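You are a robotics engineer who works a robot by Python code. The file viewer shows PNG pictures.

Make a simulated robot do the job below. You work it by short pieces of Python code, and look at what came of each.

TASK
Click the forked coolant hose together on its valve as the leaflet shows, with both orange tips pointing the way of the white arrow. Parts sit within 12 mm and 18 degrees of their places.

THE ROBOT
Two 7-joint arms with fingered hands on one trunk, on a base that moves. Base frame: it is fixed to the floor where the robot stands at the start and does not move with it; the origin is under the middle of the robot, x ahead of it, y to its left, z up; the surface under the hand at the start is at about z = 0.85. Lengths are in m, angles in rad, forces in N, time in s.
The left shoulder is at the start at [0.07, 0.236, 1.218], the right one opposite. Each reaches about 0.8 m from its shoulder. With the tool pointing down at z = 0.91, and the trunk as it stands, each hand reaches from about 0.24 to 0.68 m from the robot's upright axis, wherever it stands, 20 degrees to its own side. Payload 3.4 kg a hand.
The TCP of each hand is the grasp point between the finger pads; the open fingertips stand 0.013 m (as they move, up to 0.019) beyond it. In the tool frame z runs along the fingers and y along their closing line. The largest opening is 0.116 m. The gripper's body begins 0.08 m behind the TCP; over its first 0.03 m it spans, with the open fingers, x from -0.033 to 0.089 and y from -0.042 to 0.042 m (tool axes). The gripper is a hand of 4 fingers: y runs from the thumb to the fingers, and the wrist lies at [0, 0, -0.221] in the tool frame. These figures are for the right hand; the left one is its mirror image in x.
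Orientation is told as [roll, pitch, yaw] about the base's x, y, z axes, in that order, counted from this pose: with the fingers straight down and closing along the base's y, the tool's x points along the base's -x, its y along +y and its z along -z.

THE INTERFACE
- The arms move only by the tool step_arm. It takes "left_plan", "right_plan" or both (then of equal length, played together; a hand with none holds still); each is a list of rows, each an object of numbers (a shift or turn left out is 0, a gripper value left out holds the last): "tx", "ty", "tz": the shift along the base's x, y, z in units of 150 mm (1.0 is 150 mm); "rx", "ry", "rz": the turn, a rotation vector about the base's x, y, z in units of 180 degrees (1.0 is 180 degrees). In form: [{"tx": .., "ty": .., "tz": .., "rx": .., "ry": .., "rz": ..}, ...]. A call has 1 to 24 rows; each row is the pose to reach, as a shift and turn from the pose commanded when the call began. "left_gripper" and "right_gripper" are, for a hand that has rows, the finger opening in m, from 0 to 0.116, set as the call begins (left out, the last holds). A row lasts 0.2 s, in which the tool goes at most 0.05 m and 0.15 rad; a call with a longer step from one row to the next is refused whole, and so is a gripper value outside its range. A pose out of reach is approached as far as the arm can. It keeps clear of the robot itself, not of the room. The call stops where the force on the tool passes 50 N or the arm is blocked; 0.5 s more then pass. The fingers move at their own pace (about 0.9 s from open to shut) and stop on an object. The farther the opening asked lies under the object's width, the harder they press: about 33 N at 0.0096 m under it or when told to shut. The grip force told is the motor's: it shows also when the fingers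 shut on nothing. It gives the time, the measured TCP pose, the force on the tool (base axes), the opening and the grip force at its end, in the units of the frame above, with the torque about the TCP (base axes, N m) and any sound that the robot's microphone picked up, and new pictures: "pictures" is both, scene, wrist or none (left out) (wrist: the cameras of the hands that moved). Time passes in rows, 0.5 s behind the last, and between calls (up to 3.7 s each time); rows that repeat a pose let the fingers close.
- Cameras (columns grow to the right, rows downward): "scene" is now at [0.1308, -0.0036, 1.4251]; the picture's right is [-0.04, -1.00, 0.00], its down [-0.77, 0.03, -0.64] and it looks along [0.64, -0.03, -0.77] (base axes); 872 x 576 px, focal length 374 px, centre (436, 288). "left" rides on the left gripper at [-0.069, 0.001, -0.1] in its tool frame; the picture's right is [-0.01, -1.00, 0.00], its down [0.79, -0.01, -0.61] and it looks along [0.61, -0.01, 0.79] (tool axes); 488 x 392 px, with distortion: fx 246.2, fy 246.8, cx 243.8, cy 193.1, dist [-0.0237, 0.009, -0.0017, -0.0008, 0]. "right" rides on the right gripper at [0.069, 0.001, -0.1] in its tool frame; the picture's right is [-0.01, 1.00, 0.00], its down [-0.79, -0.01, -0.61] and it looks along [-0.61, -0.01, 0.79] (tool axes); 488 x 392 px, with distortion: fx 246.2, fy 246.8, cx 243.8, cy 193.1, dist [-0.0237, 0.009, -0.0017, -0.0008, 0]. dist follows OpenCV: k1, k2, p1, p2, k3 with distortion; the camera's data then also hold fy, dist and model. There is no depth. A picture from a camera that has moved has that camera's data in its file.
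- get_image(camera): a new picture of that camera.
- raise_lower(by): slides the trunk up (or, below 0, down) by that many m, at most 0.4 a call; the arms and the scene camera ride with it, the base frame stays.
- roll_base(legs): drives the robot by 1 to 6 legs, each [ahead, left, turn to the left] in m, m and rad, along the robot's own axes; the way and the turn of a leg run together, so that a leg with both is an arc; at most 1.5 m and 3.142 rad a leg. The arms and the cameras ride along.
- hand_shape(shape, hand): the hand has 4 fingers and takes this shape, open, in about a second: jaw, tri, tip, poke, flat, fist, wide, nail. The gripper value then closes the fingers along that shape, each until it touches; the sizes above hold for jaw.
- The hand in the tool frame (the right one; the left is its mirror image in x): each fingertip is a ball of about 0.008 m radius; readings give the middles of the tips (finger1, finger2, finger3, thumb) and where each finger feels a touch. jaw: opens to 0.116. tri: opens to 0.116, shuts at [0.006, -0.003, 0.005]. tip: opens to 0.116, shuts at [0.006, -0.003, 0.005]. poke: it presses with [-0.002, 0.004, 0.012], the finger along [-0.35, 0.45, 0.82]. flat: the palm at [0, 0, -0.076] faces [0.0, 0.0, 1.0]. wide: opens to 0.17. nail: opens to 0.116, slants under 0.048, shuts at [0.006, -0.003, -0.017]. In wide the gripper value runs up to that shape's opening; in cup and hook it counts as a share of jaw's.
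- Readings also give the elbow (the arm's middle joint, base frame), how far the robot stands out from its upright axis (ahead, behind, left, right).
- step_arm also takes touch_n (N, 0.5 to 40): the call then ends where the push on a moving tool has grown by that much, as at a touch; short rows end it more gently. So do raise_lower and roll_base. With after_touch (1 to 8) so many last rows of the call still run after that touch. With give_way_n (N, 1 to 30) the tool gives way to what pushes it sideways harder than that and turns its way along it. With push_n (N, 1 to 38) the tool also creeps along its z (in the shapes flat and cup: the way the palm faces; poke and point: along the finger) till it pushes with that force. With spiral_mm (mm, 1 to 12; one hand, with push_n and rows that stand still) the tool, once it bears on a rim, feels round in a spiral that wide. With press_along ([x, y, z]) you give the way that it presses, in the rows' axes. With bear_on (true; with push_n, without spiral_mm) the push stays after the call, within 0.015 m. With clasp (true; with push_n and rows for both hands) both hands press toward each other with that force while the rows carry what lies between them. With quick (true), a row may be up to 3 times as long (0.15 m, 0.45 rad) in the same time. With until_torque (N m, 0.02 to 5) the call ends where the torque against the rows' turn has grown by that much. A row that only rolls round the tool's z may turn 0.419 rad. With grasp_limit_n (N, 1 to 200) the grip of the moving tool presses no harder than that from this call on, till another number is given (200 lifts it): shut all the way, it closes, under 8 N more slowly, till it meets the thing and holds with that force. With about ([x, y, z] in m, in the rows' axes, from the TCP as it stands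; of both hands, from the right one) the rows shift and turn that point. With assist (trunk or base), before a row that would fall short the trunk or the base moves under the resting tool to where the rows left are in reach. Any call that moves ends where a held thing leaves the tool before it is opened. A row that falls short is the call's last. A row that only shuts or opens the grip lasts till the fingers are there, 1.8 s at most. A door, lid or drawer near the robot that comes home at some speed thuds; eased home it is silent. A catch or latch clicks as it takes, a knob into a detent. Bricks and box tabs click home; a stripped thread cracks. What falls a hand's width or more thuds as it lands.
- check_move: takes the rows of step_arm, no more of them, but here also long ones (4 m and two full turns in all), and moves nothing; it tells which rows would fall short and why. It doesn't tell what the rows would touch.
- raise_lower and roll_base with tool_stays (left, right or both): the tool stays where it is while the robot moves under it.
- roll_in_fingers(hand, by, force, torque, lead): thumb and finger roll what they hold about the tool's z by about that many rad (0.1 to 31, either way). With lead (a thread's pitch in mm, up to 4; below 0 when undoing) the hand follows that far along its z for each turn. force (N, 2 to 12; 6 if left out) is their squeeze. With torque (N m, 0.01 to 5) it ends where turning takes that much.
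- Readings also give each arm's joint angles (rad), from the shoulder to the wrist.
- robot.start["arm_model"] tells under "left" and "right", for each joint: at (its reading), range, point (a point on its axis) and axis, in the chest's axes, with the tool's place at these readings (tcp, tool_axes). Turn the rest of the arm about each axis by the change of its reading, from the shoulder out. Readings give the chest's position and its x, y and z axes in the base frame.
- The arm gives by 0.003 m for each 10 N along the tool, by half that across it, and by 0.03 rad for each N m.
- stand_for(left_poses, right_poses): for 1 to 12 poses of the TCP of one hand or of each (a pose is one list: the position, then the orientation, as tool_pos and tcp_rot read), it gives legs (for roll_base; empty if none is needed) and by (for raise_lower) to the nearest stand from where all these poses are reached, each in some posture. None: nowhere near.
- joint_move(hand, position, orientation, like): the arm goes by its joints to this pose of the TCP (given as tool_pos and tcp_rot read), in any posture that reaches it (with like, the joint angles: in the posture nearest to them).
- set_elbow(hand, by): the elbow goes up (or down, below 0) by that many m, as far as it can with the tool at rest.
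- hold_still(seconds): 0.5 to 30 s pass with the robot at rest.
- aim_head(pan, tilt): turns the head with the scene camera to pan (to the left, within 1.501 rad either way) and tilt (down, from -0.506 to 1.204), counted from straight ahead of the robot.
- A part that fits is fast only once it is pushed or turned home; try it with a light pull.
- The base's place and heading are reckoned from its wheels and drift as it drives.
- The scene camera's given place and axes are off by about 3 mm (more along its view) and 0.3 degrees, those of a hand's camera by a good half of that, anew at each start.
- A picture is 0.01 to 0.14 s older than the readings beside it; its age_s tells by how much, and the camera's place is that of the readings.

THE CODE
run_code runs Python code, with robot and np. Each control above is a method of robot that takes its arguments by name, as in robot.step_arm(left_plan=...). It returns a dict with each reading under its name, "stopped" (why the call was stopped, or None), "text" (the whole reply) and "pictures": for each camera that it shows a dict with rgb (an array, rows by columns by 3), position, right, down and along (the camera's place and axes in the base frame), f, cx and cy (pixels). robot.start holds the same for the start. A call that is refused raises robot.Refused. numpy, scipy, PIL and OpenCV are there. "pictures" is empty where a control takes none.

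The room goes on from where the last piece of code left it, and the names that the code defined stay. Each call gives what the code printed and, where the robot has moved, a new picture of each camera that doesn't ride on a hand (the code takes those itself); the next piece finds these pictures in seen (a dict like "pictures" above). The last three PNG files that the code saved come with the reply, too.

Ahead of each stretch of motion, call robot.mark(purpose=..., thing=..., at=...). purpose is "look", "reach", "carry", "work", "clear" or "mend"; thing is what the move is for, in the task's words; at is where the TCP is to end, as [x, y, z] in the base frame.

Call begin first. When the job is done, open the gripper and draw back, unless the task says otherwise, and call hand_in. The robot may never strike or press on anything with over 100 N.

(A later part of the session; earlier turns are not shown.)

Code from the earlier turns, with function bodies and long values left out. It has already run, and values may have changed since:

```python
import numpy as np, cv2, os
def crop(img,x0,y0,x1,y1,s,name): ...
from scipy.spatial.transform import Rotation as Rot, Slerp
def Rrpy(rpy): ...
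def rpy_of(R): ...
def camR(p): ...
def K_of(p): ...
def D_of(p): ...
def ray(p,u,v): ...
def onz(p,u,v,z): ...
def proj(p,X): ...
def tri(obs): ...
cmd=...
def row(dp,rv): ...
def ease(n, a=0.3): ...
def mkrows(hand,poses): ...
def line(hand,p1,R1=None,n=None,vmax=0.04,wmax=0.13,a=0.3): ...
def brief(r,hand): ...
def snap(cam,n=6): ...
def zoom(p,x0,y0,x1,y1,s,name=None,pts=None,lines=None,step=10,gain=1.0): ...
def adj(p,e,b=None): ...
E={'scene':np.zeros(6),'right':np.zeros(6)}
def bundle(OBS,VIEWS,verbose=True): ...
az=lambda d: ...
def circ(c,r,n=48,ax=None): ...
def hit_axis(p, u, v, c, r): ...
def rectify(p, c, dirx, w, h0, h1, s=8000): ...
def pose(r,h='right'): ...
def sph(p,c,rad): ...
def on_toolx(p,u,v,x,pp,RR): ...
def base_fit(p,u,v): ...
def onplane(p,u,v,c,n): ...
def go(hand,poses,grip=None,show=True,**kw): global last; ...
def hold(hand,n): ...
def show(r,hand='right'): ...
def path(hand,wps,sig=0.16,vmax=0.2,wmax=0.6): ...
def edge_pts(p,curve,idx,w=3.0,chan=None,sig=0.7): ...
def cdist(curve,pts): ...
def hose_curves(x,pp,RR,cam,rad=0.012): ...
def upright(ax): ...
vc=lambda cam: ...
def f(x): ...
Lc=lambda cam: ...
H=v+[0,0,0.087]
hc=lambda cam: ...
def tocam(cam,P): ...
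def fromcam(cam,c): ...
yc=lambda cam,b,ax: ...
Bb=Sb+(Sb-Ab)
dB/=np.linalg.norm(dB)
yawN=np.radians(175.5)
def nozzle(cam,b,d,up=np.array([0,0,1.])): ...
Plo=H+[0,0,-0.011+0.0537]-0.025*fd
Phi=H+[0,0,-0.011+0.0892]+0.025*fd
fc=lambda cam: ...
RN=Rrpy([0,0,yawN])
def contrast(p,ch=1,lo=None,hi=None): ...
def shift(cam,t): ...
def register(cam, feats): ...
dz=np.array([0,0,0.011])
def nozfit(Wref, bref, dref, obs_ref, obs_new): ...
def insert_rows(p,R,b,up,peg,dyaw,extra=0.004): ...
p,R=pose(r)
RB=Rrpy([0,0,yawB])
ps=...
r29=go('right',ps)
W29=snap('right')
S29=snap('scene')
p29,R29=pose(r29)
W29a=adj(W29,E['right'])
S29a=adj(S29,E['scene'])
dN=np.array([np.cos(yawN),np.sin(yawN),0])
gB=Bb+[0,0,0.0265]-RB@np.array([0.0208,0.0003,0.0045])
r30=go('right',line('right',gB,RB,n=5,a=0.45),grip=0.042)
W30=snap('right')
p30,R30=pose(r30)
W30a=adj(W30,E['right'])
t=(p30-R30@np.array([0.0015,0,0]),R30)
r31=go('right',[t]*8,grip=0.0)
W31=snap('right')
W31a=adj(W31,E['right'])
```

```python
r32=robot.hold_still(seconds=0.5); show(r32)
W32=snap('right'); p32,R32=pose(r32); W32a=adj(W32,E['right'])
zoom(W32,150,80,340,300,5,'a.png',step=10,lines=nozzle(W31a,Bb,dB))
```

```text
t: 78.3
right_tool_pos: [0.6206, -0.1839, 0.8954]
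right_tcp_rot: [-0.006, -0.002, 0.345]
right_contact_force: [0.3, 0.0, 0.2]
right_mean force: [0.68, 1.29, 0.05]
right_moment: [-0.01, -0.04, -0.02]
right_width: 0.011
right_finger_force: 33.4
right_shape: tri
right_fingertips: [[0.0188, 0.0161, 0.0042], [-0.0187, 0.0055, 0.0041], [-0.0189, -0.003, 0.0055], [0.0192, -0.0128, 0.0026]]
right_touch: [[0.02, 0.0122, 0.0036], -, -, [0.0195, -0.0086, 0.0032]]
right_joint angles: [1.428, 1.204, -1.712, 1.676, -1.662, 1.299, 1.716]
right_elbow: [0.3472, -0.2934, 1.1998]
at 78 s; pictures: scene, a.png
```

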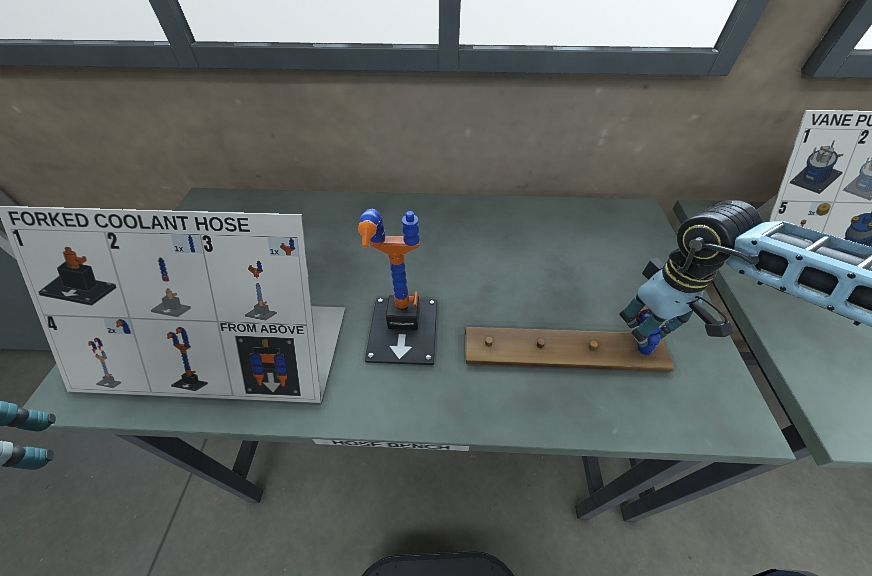

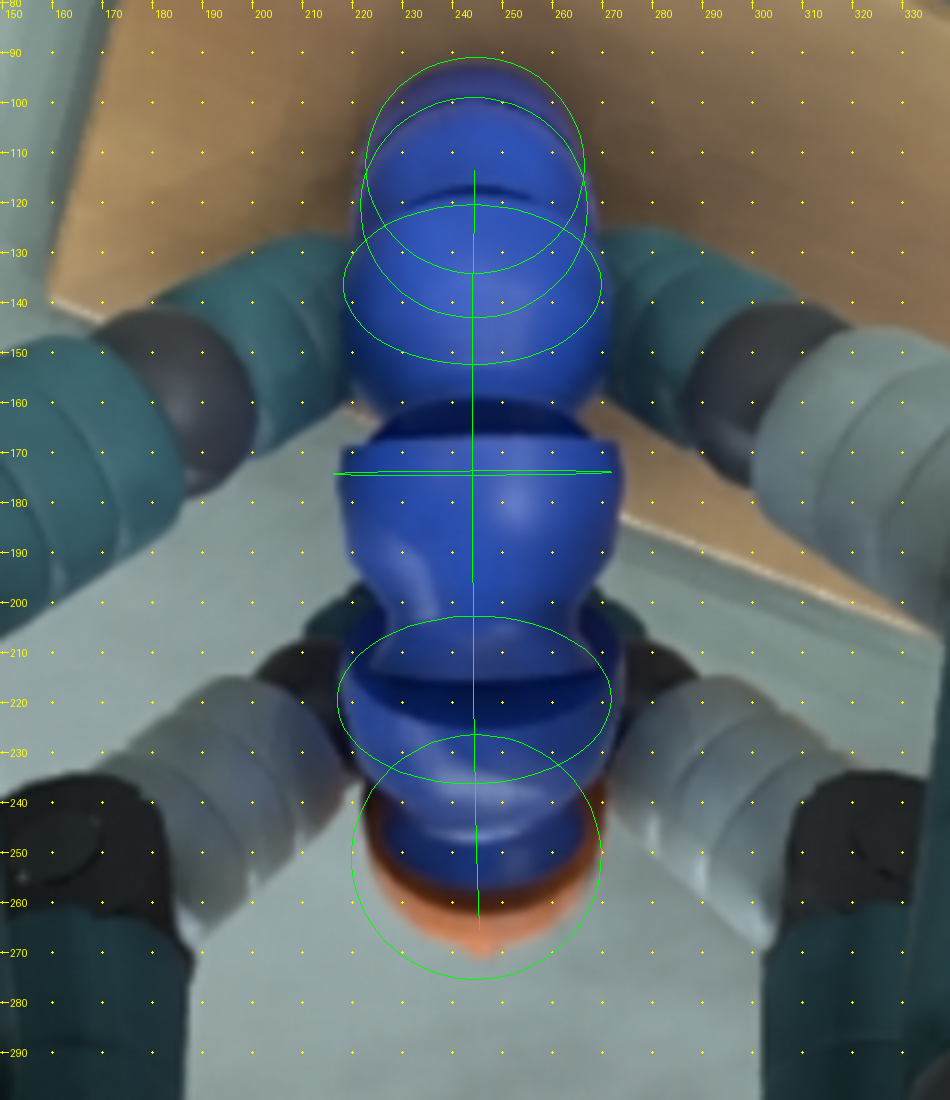

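```python
cmd['right']=(p32,R32); p=p32; e0=rpy_of(R32)
tM=Phi-RN@np.array([0.0215,0.0008,0.031]); print(tM)
ps=path('right',[([p[0],p[1],0.917],e0,0.05),([p[0],p[1],0.945],e0,0.15),([0.63,-0.07,1.05],[0,0,1.2])],wmax=0.68)
print(len(ps),max(Rot.from_matrix(a[1]@b[1].T).magnitude() for a,b in zip(ps[1:],ps[:-1])))
robot.mark(purpose='carry',thing='second bent nozzle',at=(tM-[0,0,0.011]).tolist())
r33=go('right',ps)
W33=snap('right'); S33=snap('scene'); p33,R33=pose(r33); W33a=adj(W33,E['right']); S33a=adj(S33,E['scene'])
zoom(W33,205,85,285,275,7,'a.png',step=5,gain=1.4)
b33=fromcam(W33a,tocam(W31a,Bb)); d33=camR(W33a).T@camR(W31a)@dB; u33=camR(W33a).T@camR(W31a)@np.array([0,0,1.])
uv=proj(S33a,b33)[0]
zoom(S33,uv[0]-60,uv[1]-80,uv[0]+50,uv[1]+20,10,'b.png',gain=1.4,lines=nozzle(S33a,b33,d33,u33)[:2])
```

```text
[0.6599 0.2067 1.1385]
12 0.1328733054844428
t: 81.9
right_tool_pos: [0.63, -0.0693, 1.0497]
right_tcp_rot: [-0.001, 0.002, 1.197]
right_contact_force: [-0.2, -1.1, 0.5]
right_moment: [0.01, 0.01, 0.02]
right_width: 0.0109
right_finger_force: 32.9
right_shape: tri
right_fingertips: [[0.0188, 0.0161, 0.0042], [-0.0187, 0.0055, 0.0041], [-0.0189, -0.003, 0.0055], [0.0192, -0.0128, 0.0026]]
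right_touch: [[0.0201, 0.0118, 0.004], -, -, [0.0205, -0.0095, 0.0034]]
right_joint angles: [1.728, 0.997, -1.604, 1.78, -1.468, 1.649, 1.162]
right_elbow: [0.3931, -0.2647, 1.2432]
right joints allow a turn about the tool's z of: [1.745, -4.014]
at 82 s; pictures: scene, a.png, b.png
```

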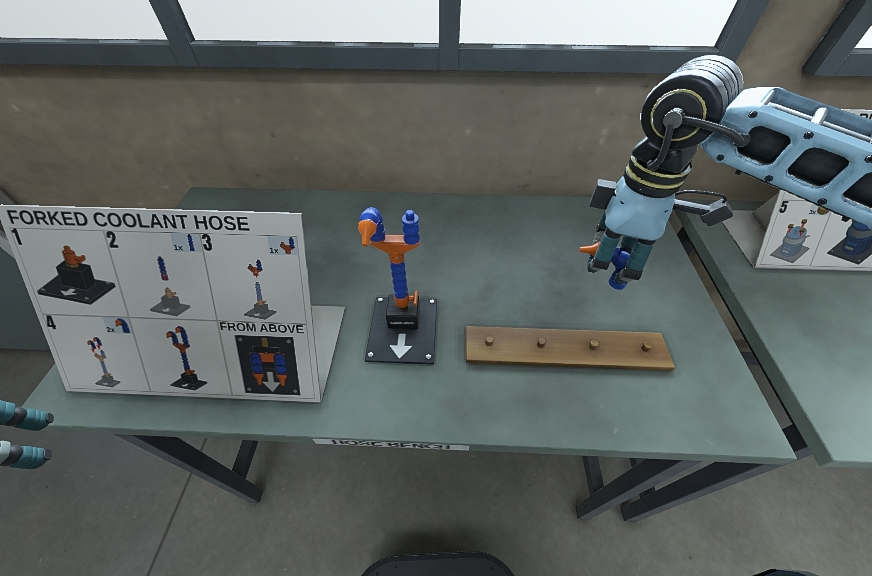

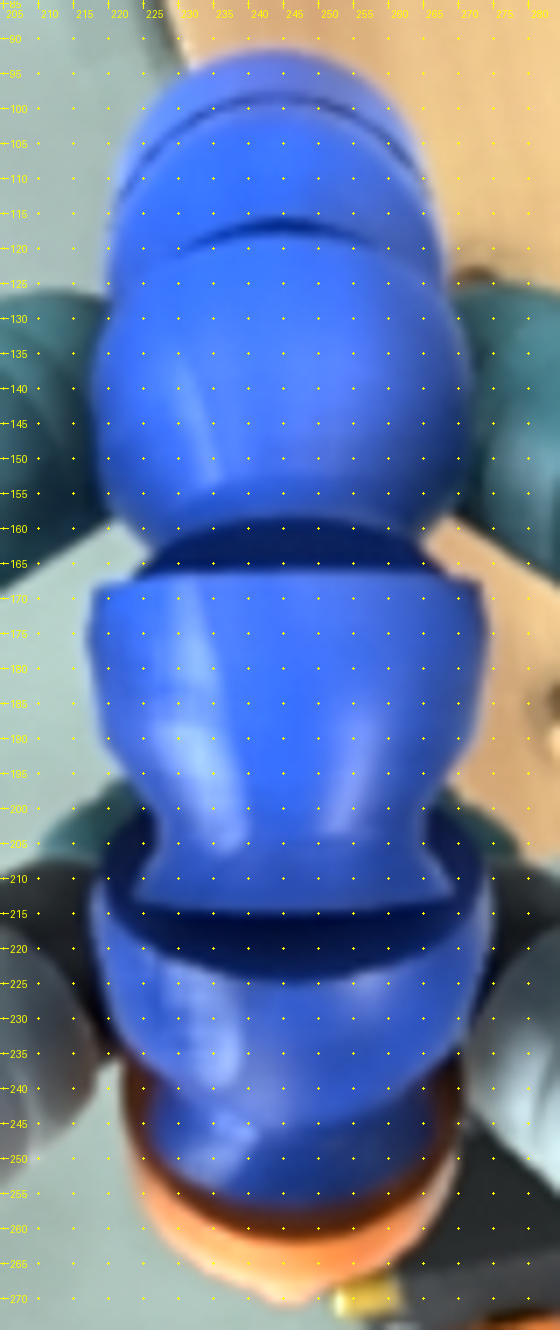

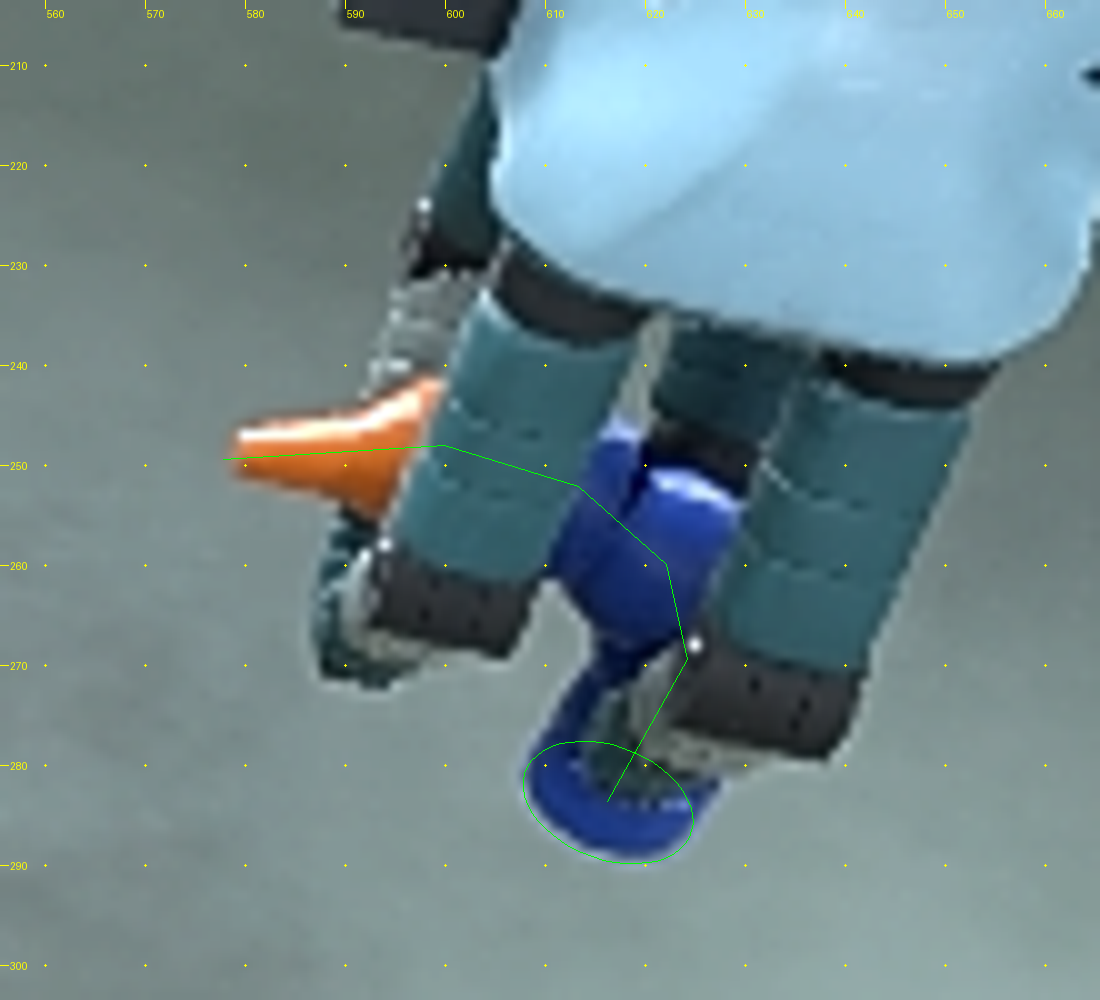

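```python
W30b=register(W30a,[(Bb,0.0117,[(243.2,95.9),(230,100.7),(256.3,100.6)])])
ref=[(243.2,95.9),(243,104.2),(242.6,126.2),(215.8,175.6),(269.8,175.2),(242.8,230.8),(243.3,269.8)]
new=[(243.7,91.4),(244,98.3),(244.6,117.8),(218,168.3),(273.3,167.5),(246,224.6),(246.3,268.2)]
cb,cu,cd=nozfit(W30b,Bb,dB,ref,new)
Cm=camR(W33a)@R33; cp=np.array([0.0686,0.0011,-0.1012])+Cm.T@E['right'][:3]
bT=cp+Cm.T@cb; uT=Cm.T@cu; dT=Cm.T@cd; print('in tool',bT,uT,dT)
Rt=upright(RN@uT)@RN; Rt=Rot.from_rotvec([0,0,np.radians(175.4-az(Rt@dT))]).as_matrix()@Rt; et=rpy_of(Rt); print(et)
end=Phi+[0,0,0.014]-Rt@bT; print(end)
ps=path('right',[([0.643,0.06,1.15],[0,0,2.15]),([0.656,0.175,1.175],[et[0],et[1],2.9]),([end[0],end[1],1.17],et,0.1),(end,et,0.07)],wmax=0.68)
print(len(ps),max(Rot.from_matrix(a[1]@b[1].T).magnitude() for a,b in zip(ps[1:],ps[:-1])))
print(np.array([np.r_[q,rpy_of(R_)[2]] for q,R_ in ps]))
c=robot.check_move(right_plan=mkrows('right',ps))['text']; print(c)
```

```text
camera shift [-0.0005  0.0011  0.0003] res [ 0.2 -0.1 -0.1]
in-hand shift (world axes at pick) [-0.0036 -0.0004  0.0008] turn [-0.0006 -0.0447  0.    ] res [ 0.2 -0.   0.1  0.   0.1 -0.1 -0.7  0.3 -0.1  0.3  0.4 -0.3  0.  -0.1]
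in tool [0.0223 0.0016 0.03  ] [ 0.0408  0.008  -0.9991] [-0.9992  0.0029 -0.0408]
[0.008  0.0408 3.0587]
[0.658  0.208  1.1506]
18 0.13592769288595874
[[ 0.6304 -0.0651  1.053   1.2281]
 [ 0.6316 -0.0533  1.0621  1.3148]
 [ 0.6333 -0.036   1.0755  1.4421]
 [ 0.6352 -0.0177  1.0898  1.5776]
 [ 0.637   0.0008  1.1041  1.7135]
 [ 0.6389  0.0192  1.1184  1.8495]
 [ 0.6408  0.0377  1.1325  1.9854]
 [ 0.6427  0.0566  1.1448  2.1213]
 [ 0.6449  0.0766  1.1529  2.2571]
 [ 0.6472  0.0972  1.1581  2.3928]
 [ 0.6496  0.118   1.1626  2.5285]
 [ 0.6519  0.1388  1.1671  2.6641]
 [ 0.6542  0.1596  1.1711  2.7968]
 [ 0.6561  0.1797  1.1725  2.9154]
 [ 0.6573  0.1968  1.1694  3.0043]
 [ 0.6579  0.2059  1.1615  3.0485]
 [ 0.658   0.2079  1.1537  3.058 ]
 [ 0.658   0.208   1.1506  3.0587]]
every row is in reach
right fingertips at the last pose, as now bent (base frame): [[0.675, 0.191, 1.147], [0.638, 0.205, 1.145], [0.639, 0.213, 1.144], [0.678, 0.22, 1.148]]
at 82 s; pictures: scene
```

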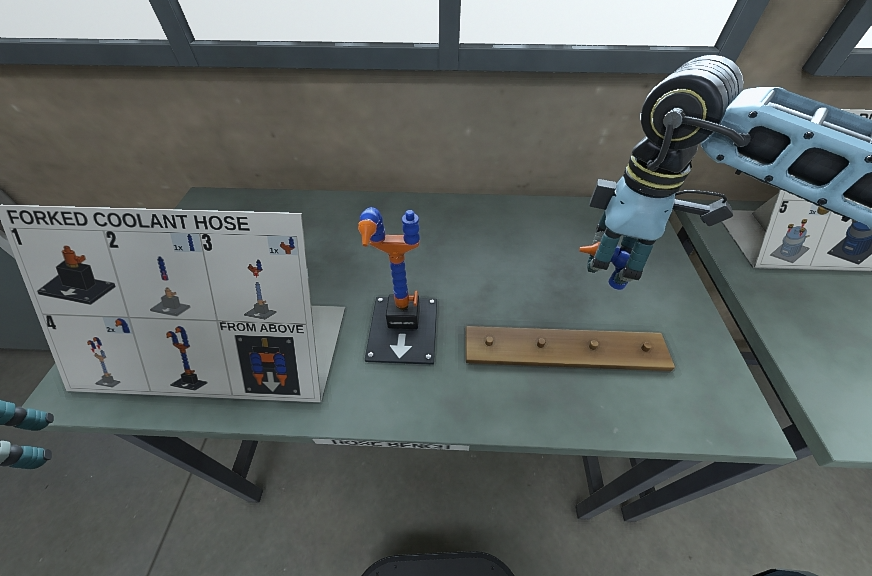

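```python
r34=go('right',ps)
W34=snap('right'); S34=snap('scene'); p34,R34=pose(r34); W34a=adj(W34,E['right']); S34a=adj(S34,E['scene'])
b34=fromcam(W34a,cb); u34=camR(W34a).T@cu; d34=camR(W34a).T@cd; print(b34,b34-Phi,u34,az(d34))
zoom(W34,140,45,290,140,10,'a.png',step=5,lines=fc(W34a)[3:]+[proj(W34a,circ(Plo-dz,0.0117)),proj(W34a,circ(H-dz,0.0117)),proj(W34a,circ(b34,0.0117))])
zoom(W34,205,75,285,275,7,'b.png',step=5,gain=0.9)
zoom(S34,355,150,450,260,10,'c.png',gain=1.4,lines=nozzle(S34a,b34,d34,u34)[:2]+fc(S34a))
```

```text
t: 85.8
right_tool_pos: [0.6582, 0.2103, 1.1499]
right_tcp_rot: [0.013, 0.034, 3.061]
right_contact_force: [-0.6, 0.7, 0.1]
right_moment: [-0.01, -0.06, 0.01]
right_width: 0.0109
right_finger_force: 32.9
right_shape: tri
right_fingertips: [[0.0188, 0.0161, 0.0042], [-0.0187, 0.0055, 0.0041], [-0.0189, -0.003, 0.0055], [0.0192, -0.0128, 0.0026]]
right_touch: [[0.0197, 0.011, 0.004], -, -, [0.0203, -0.0086, 0.002]]
right_joint angles: [1.864, 0.059, -1.496, 1.105, -1.386, 1.778, -0.414]
right_elbow: [0.4848, -0.0341, 1.3036]
right joints allow a turn about the tool's z of: [3.491, -2.443]
[0.6813 0.2072 1.1192] [0.     0.003  0.0117] [0.0059 0.0047 0.9999] 175.39254638935256
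at 86 s; pictures: scene, a.png, b.png, c.png
```

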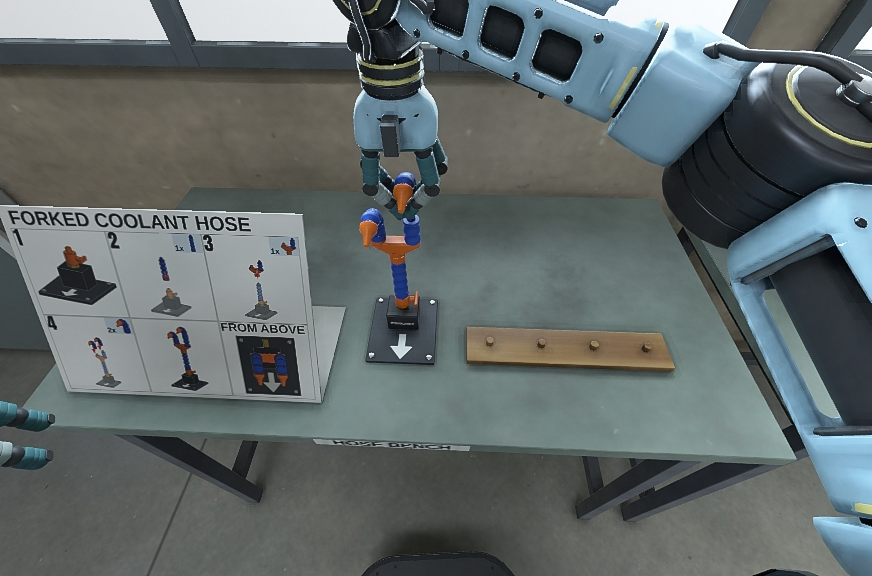

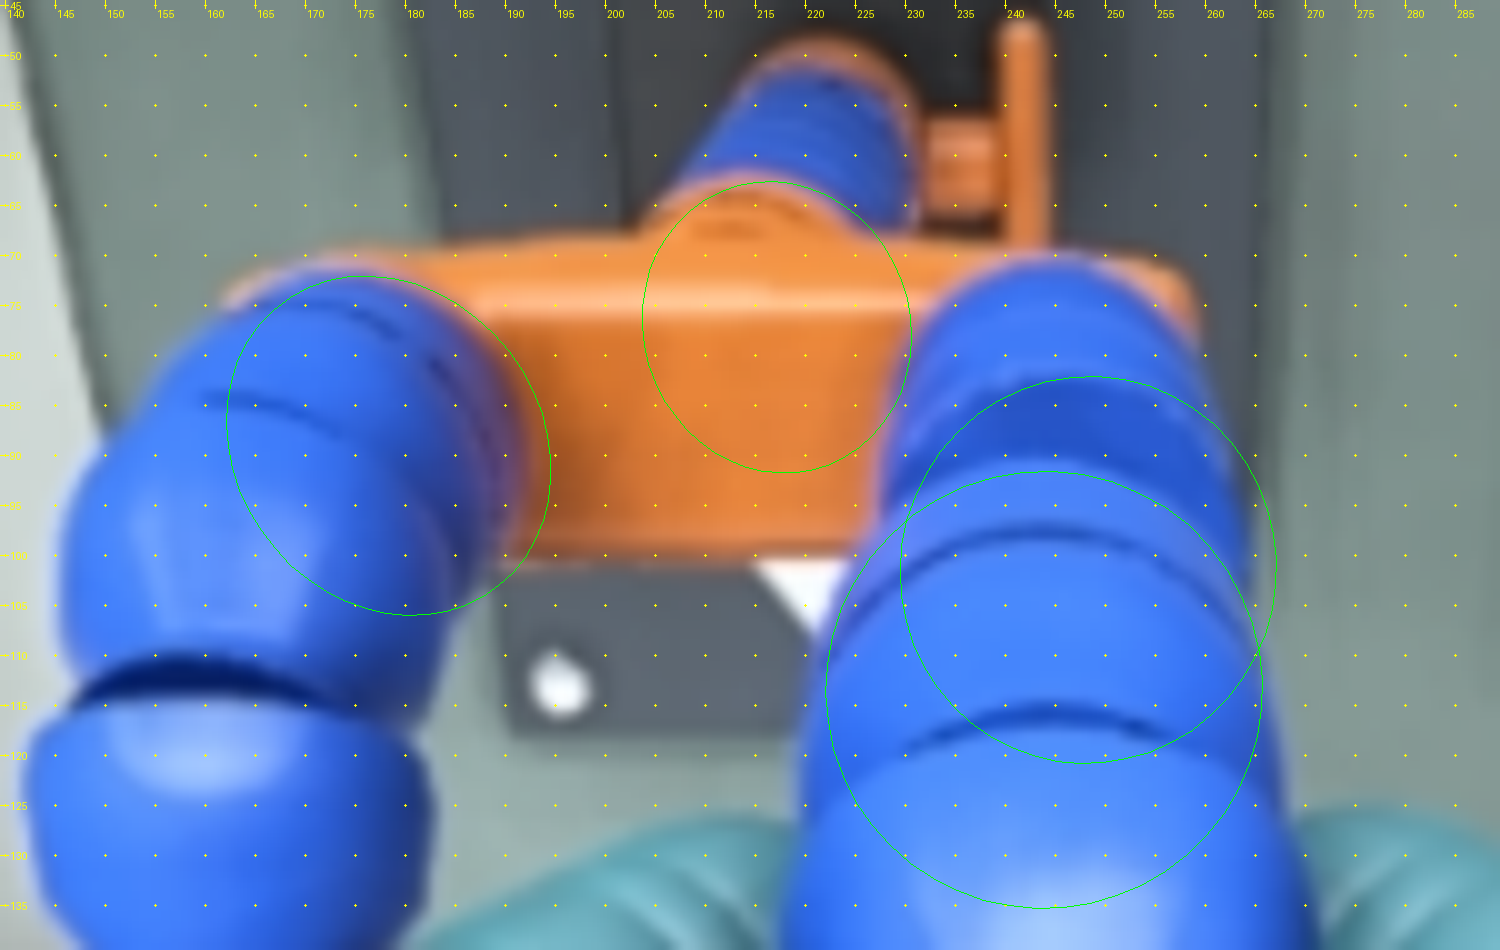

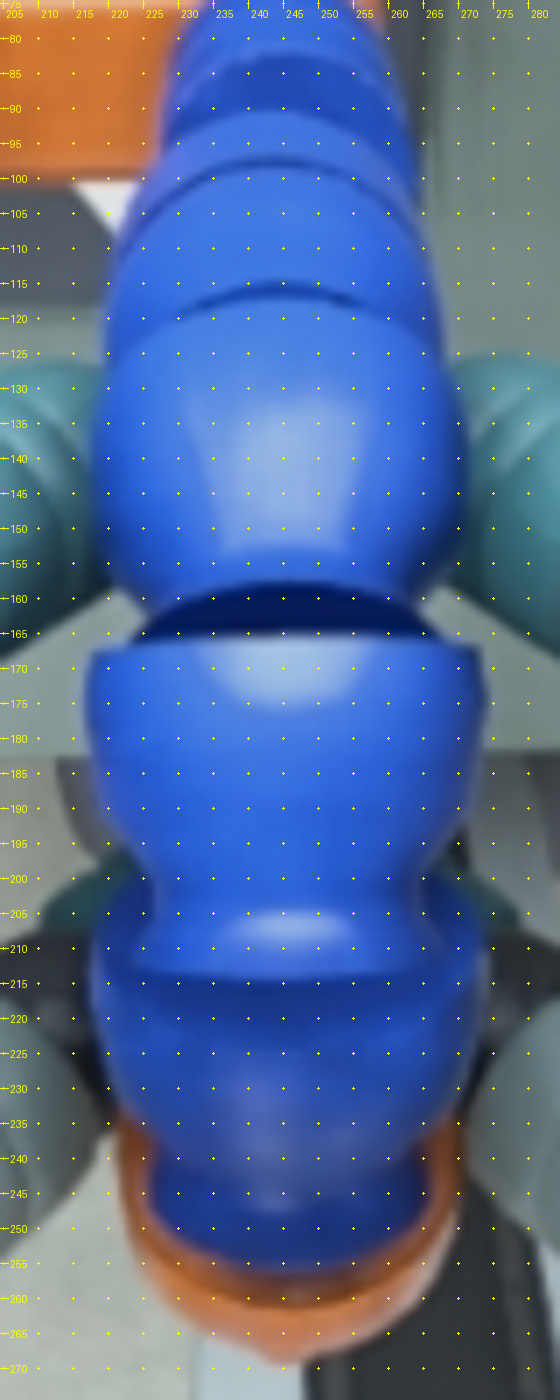

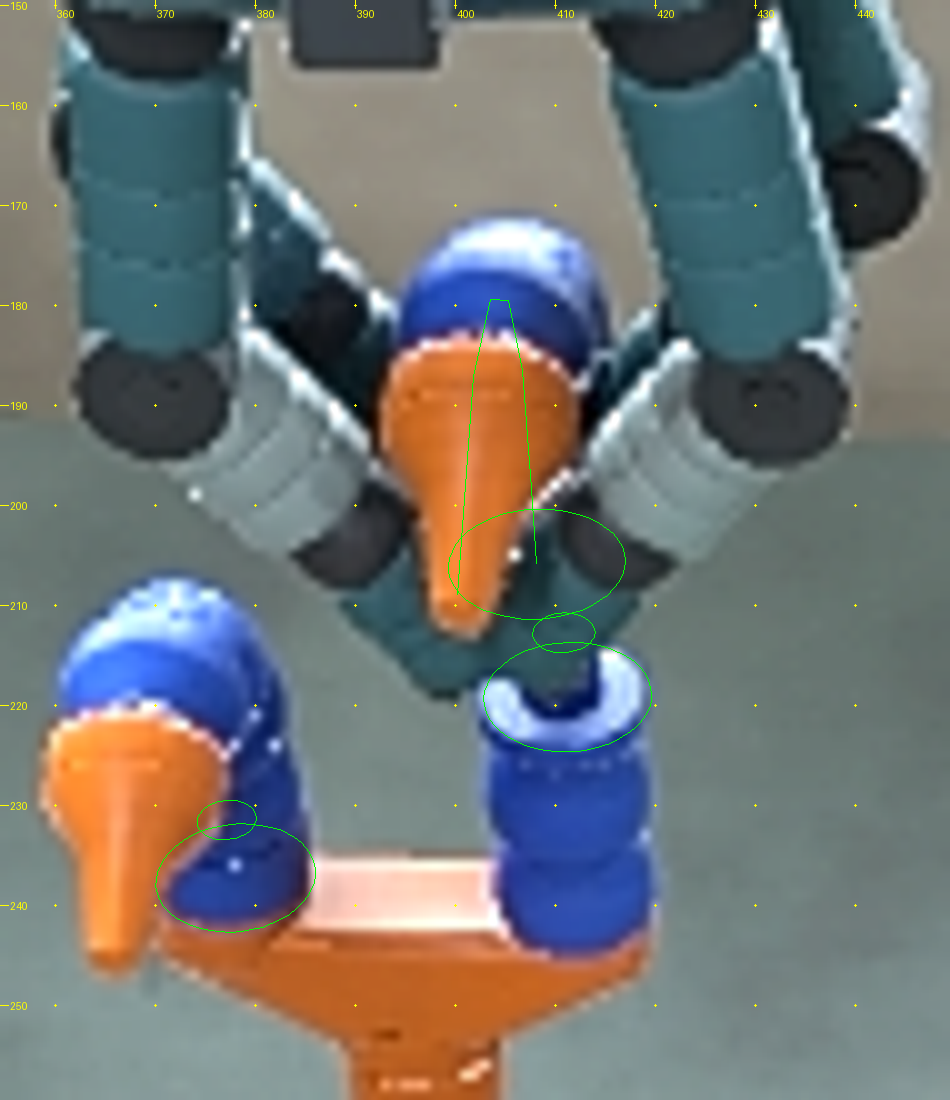

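```python
W34b=register(W34a,[(Phi-dz,0.0115,[(245.5,82.3),(227.3,97),(264.5,100),(235,85.7),(257,86.5)]),(H-dz,0.0117,[(214,61.5),(205,65.3),(223,66)]),(Plo-dz,0.0117,[(173,71.2),(191.8,89),(185,76.5)])])
new=[(243.3,90.4),(243.5,97.5),(244.3,116.9),(217.5,167.5),(272.9,166.8),(245.5,223.8),(245.8,267.6)]
cb,cu,cd=nozfit(W30b,Bb,dB,ref,new)
b34=fromcam(W34b,cb); u34=camR(W34b).T@cu; d34=camR(W34b).T@cd; print(b34,b34-Phi,u34,az(d34))
assert np.linalg.norm((b34-Phi)[:2])<0.003
ps=insert_rows(p34,R34,b34,u34,Phi,np.radians(175.4-az(d34))); print(len(ps),ps[-1][0],rpy_of(ps[-1][1]))
robot.mark(purpose='work',thing='second bent nozzle onto the fork',at=(ps[-1][0]+[0,-0.002,0.003]).tolist())
r35=go('right',ps,touch_n=5)
W35=snap('right'); S35=snap('scene'); p35,R35=pose(r35); W35a=adj(W35,E['right']); S35a=adj(S35,E['scene'])
print('travel',p35-p34)
zoom(W35,130,45,340,280,5,'a.png',step=10)
zoom(S35,355,160,450,270,10,'b.png',gain=1.4,lines=fc(S35a))
```

```text
camera shift [-0.0007 -0.0017 -0.0019] res [-0.5 -0.3 -0.  -0.5 -0.6  0.8  0.7 -0.2  0.6  0.3  0.2]
in-hand shift (world axes at pick) [-0.0039 -0.0007  0.0008] turn [-0.0031 -0.0436 -0.0026] res [ 0.1  0.1  0.2 -0.1  0.  -0.1 -0.7  0.3 -0.1  0.2  0.4 -0.2 -0.  -0.1]
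[0.6811 0.2058 1.1173] [-0.0002  0.0015  0.0097] [0.0038 0.0029 1.    ] 175.24854031954473
10 [0.6583 0.2086 1.1251] [0.0098 0.0375 3.0635]
t: 88.2
right_tool_pos: [0.658, 0.2079, 1.131]
right_tcp_rot: [0.005, 0.042, 3.057]
right_contact_force: [0.6, -0.3, -0.3]
right_moment: [0.01, 0.01, -0.04]
right_width: 0.0108
right_finger_force: 32.9
right_shape: tri
right_fingertips: [[0.0188, 0.0155, 0.0033], [-0.0187, 0.0055, 0.0041], [-0.0189, -0.003, 0.0055], [0.0192, -0.014, 0.0037]]
right_touch: [[0.0202, 0.0114, 0.0023], -, -, [0.0201, -0.0087, 0.003]]
right_joint angles: [1.833, 0.093, -1.51, 1.169, -1.405, 1.737, -0.389]
right_elbow: [0.4887, -0.0456, 1.296]
right joints allow a turn about the tool's z of: [3.491, -2.618]
stopped in row 9 (right hand): the force on the tool changed by as much as was asked; the commanded pose now lies on the row's line, as far along as the tool got
travel [-0.0002 -0.0024 -0.0189]
at 88 s; pictures: scene, a.png, b.png
```

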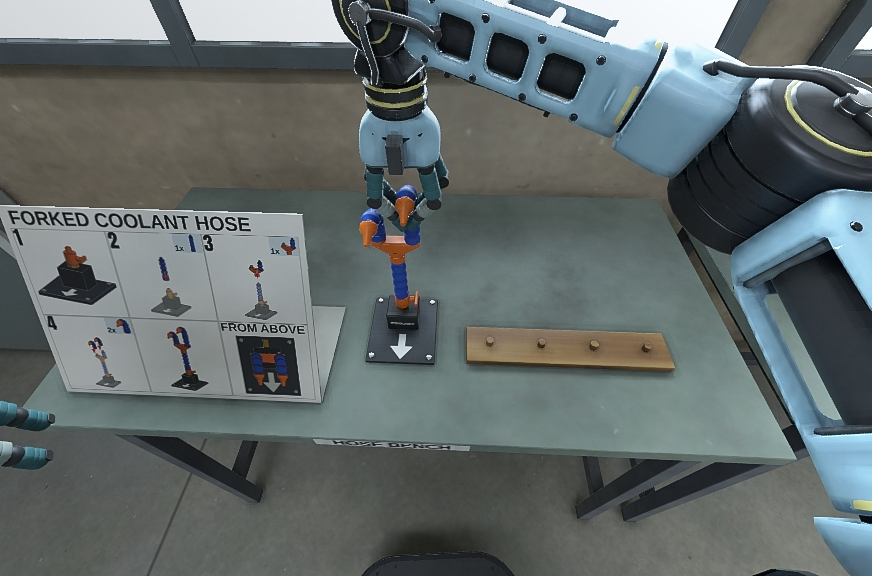

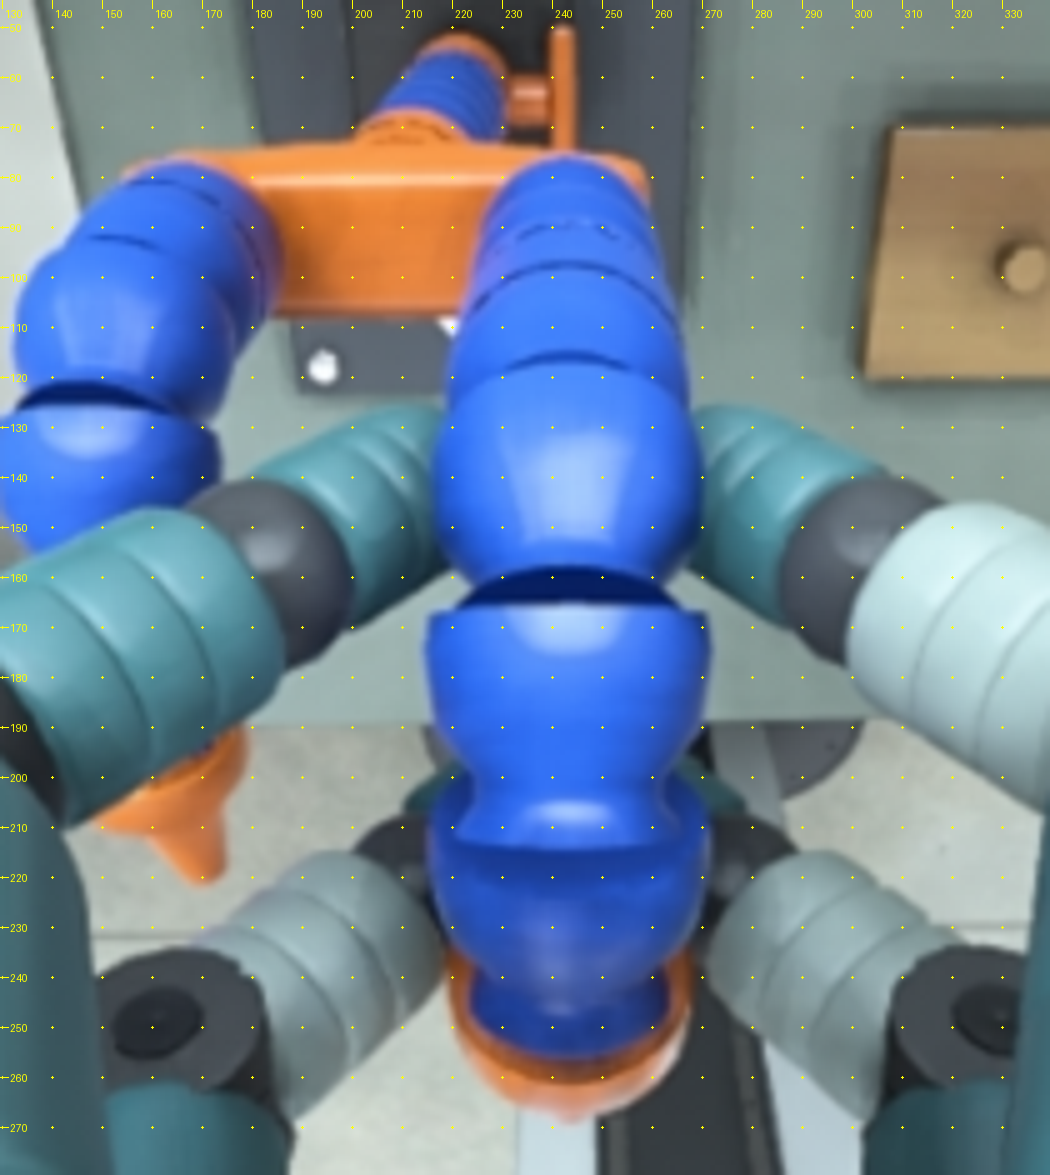

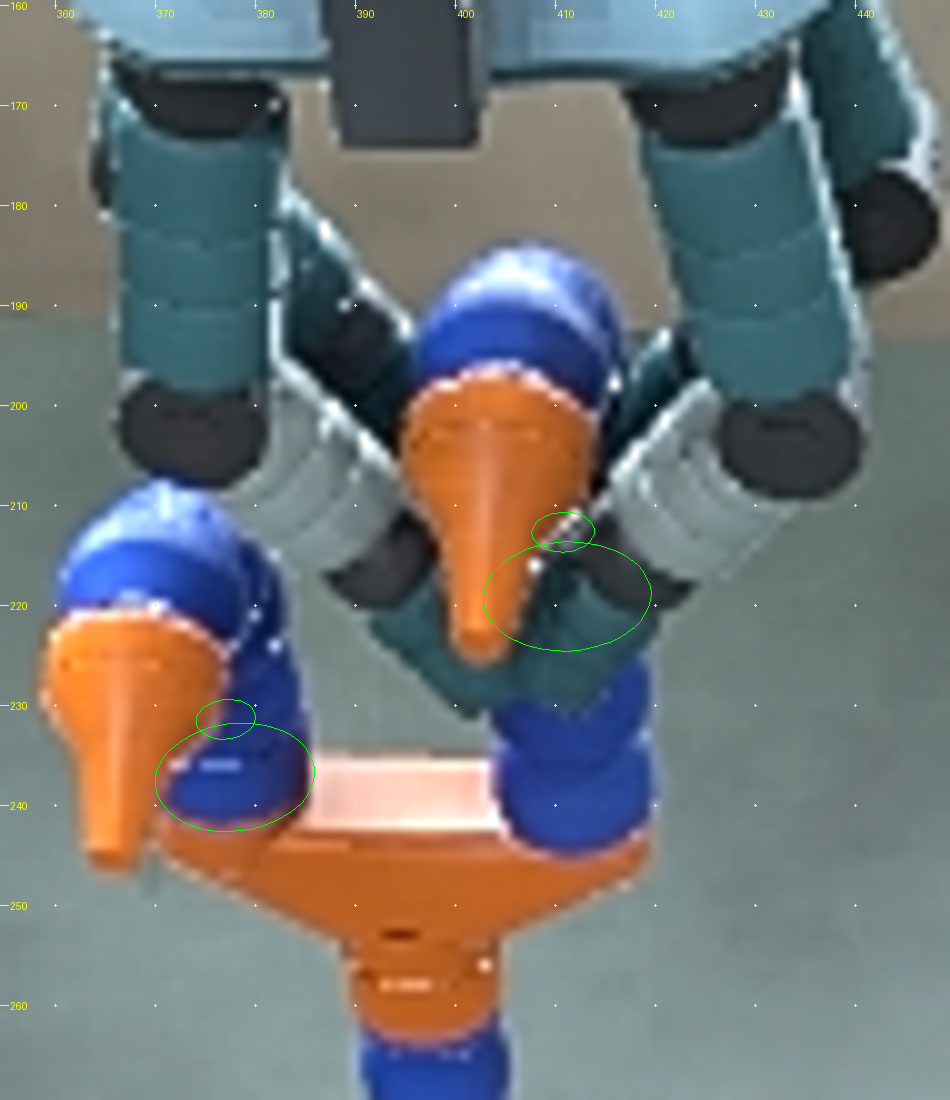

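```python
r36=go('right',hold('right',4),push_n=14,press_along=[0,0,-1])
W36=snap('right'); p36,R36=pose(r36)
print('travel',p36-p35)
zoom(W36,130,45,340,280,5,'a.png',step=10)
```

```text
t: 89.3
right_tool_pos: [0.657, 0.2089, 1.1256]
right_tcp_rot: [0.003, 0.049, 3.058]
right_contact_force: [0.5, -1.8, 7.2]
right_mean force: [-0.55, -1.25, 6.03]
right_moment: [-0.05, -0.19, -0.05]
right_width: 0.0109
right_finger_force: 32.9
right_shape: tri
right_fingertips: [[0.0188, 0.0155, 0.0033], [-0.0187, 0.0055, 0.0041], [-0.0189, -0.003, 0.0055], [0.0192, -0.014, 0.0037]]
right_touch: [[0.02, 0.0117, 0.004], -, -, [0.0197, -0.0084, 0.003]]
right_joint angles: [1.824, 0.098, -1.515, 1.183, -1.414, 1.723, -0.38]
right_elbow: [0.49, -0.0452, 1.2943]
right joints allow a turn about the tool's z of: [3.491, -2.618]
heard: snap
travel [-0.001   0.001  -0.0054]
at 89 s; pictures: scene, a.png
```

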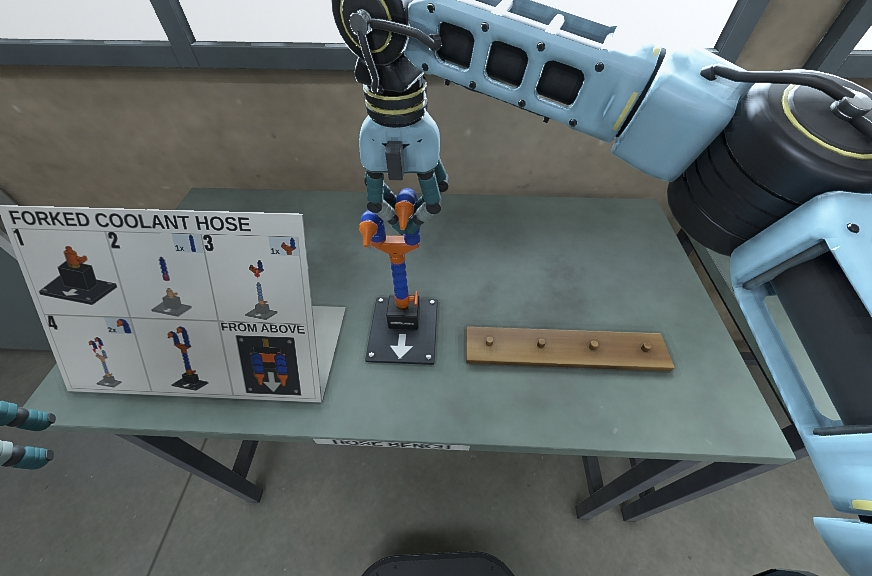

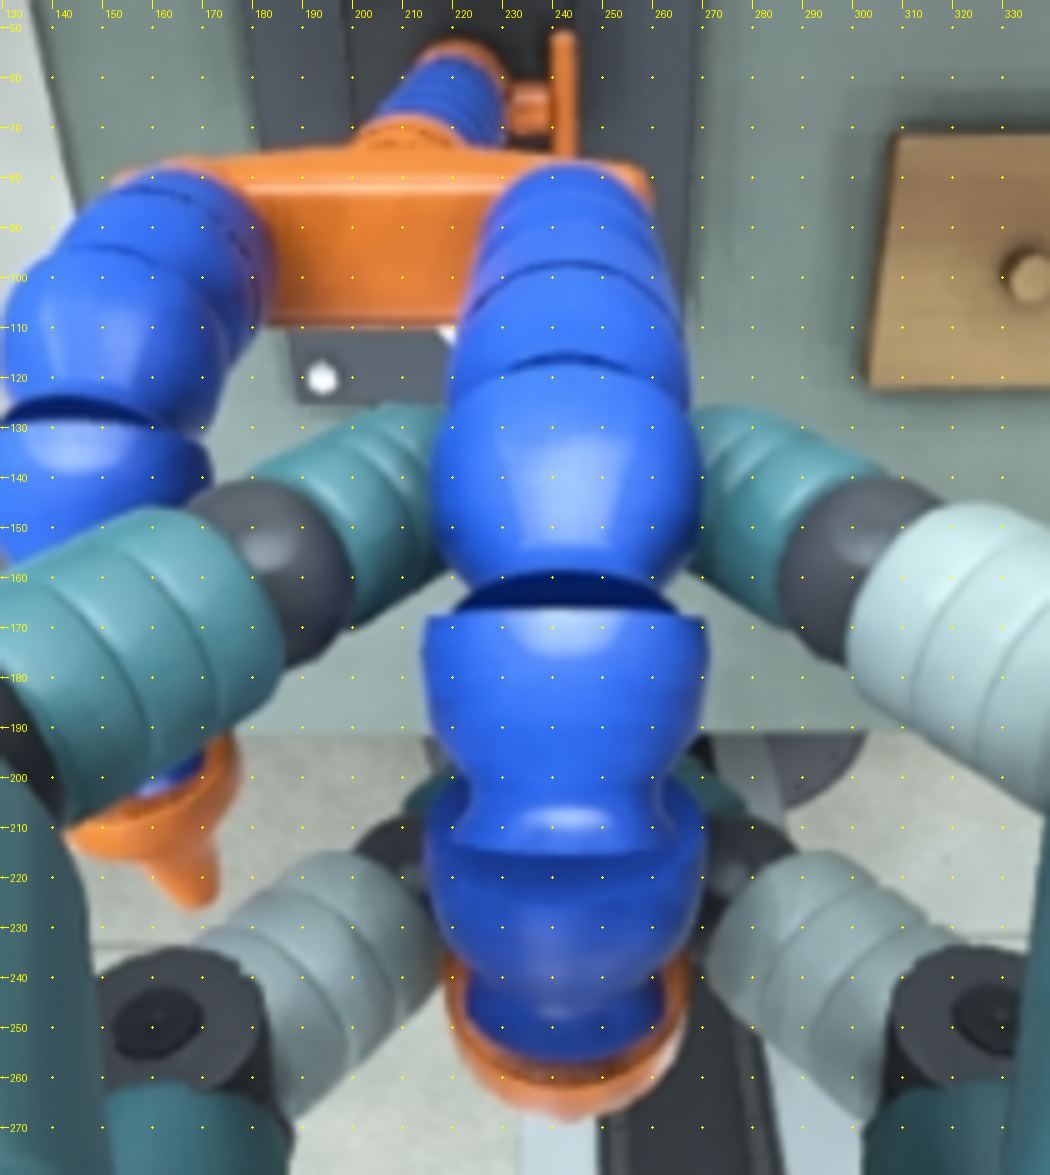

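```python
robot.mark(purpose='work',thing='second bent nozzle, light pull',at=(p36+[0,0,0.002]).tolist())
r37=go('right',[(p36+[0,0,dz_],R36) for dz_ in (0.003,0.005,0.006,0.006)])
```

```text
t: 90.1
right_tool_pos: [0.6576, 0.2089, 1.1276]
right_tcp_rot: [0.007, 0.042, 3.057]
right_contact_force: [0.3, 0.9, -1.9]
right_moment: [0.01, 0.01, 0.0]
right_width: 0.0107
right_finger_force: 33.2
right_shape: tri
right_fingertips: [[0.0188, 0.0155, 0.0033], [-0.0187, 0.0055, 0.0041], [-0.0189, -0.003, 0.0055], [0.0192, -0.014, 0.0037]]
right_touch: [[0.0192, 0.0119, 0.0027], -, [-0.0185, -0.0089, -0.0168], [0.0203, -0.0089, 0.0028]]
right_joint angles: [1.827, 0.098, -1.513, 1.178, -1.407, 1.73, -0.386]
right_elbow: [0.4861, -0.0445, 1.2925]
right joints allow a turn about the tool's z of: [3.491, -2.618]
at 90 s; pictures: scene
```

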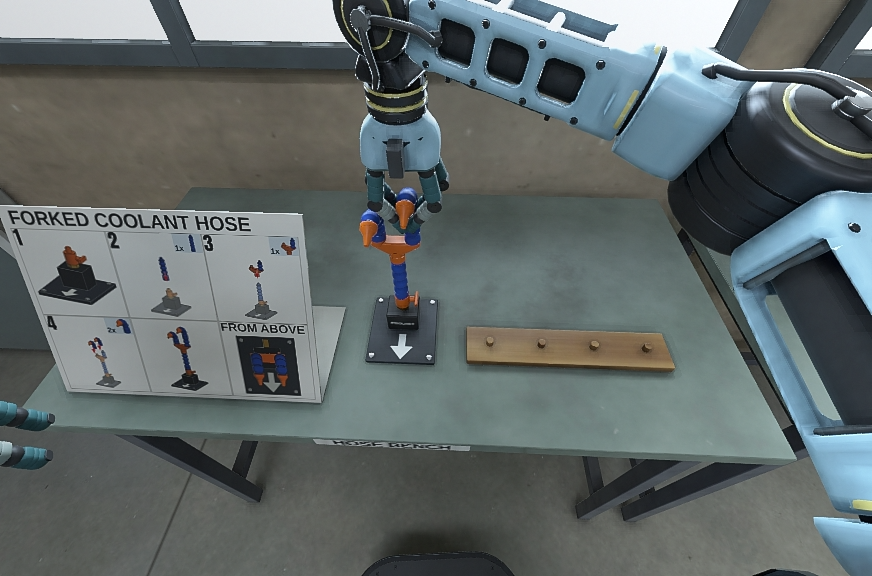

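```python
p37,R37=pose(r37)
r38=go('right',[(p37+[0,0,0.0015],R37)]*3)
```

```text
t: 90.8
right_tool_pos: [0.6586, 0.2082, 1.1275]
right_tcp_rot: [0.006, 0.038, 3.059]
right_contact_force: [-0.1, 1.2, -6.3]
right_mean force: [0.2, 1.05, -4.93]
right_moment: [0.06, 0.1, 0.04]
right_width: 0.0108
right_finger_force: 32.9
right_shape: tri
right_fingertips: [[0.0188, 0.0155, 0.0033], [-0.0187, 0.0055, 0.0041], [-0.0189, -0.003, 0.0055], [0.0192, -0.014, 0.0037]]
right_touch: [[0.0203, 0.012, 0.0031], -, -, [0.0205, -0.01, 0.0028]]
right_joint angles: [1.827, 0.099, -1.51, 1.176, -1.405, 1.733, -0.389]
right_elbow: [0.4877, -0.0495, 1.2925]
right joints allow a turn about the tool's z of: [3.491, -2.618]
at 91 s; pictures: scene
```

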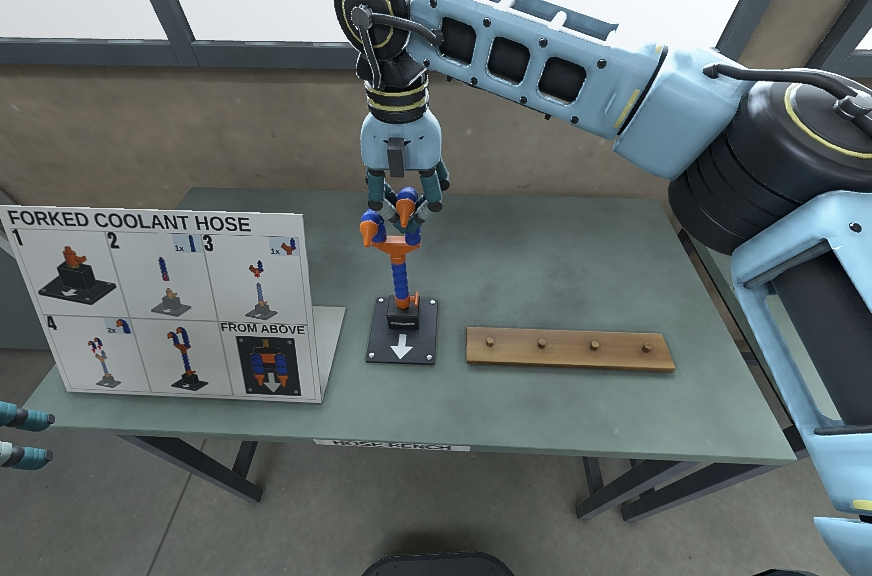

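```python
p38,R38=pose(r38)
robot.mark(purpose='clear',thing='finished coolant hose',at=[0.58,0.0,1.20])
r=go('right',[(p38+[0,0,-0.002],R38)]*3,grip=0.032)
p,R=pose(r); e0=rpy_of(R)
Wx=snap('right',3); zoom(Wx,120,40,350,290,4,'a.png',step=10)
ps=path('right',[([p[0],p[1],1.205],e0,0.13),([0.58,0.0,1.205],[0,0,2.75])],sig=0.13)
print(np.array([np.r_[q,rpy_of(R_)[2]] for q,R_ in ps]))
print(robot.check_move(right_plan=mkrows('right',ps))['text'])
```

```text
t: 92.6
right_tool_pos: [0.6583, 0.2078, 1.1283]
right_tcp_rot: [0.006, 0.043, 3.057]
right_contact_force: [-0.4, -1.1, 0.1]
right_mean force: [0.06, 0.12, -0.03]
right_moment: [0.01, 0.0, 0.02]
right_width: 0.0317
right_finger_force: 0.2
right_shape: tri
right_fingertips: [[0.0192, 0.0238, 0.0059], [-0.0186, 0.0244, 0.0052], [-0.0186, -0.024, 0.0047], [0.0193, -0.0231, 0.0048]]
right_joint angles: [1.826, 0.099, -1.511, 1.18, -1.407, 1.73, -0.386]
right_elbow: [0.4877, -0.0495, 1.2925]
right joints allow a turn about the tool's z of: [3.491, -2.618]
[[0.6583 0.2078 1.1349 3.057 ]
 [0.6583 0.2078 1.1537 3.057 ]
 [0.6581 0.2074 1.1775 3.0564]
 [0.6556 0.2006 1.1972 3.0463]
 [0.6462 0.1758 1.2044 3.0097]
 [0.6333 0.1415 1.205  2.9591]
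 [0.6201 0.1064 1.205  2.9071]
 [0.6068 0.0712 1.205  2.8552]
 [0.5938 0.0366 1.205  2.8041]
 [0.5836 0.0096 1.205  2.7641]
 [0.58   0.     1.205  2.75  ]]
every row is in reach
right fingertips at the last pose, as now bent (base frame): [[0.588, -0.03, 1.199], [0.553, -0.015, 1.199], [0.571, 0.029, 1.199], [0.606, 0.015, 1.199]]
at 93 s; pictures: scene, a.png
```

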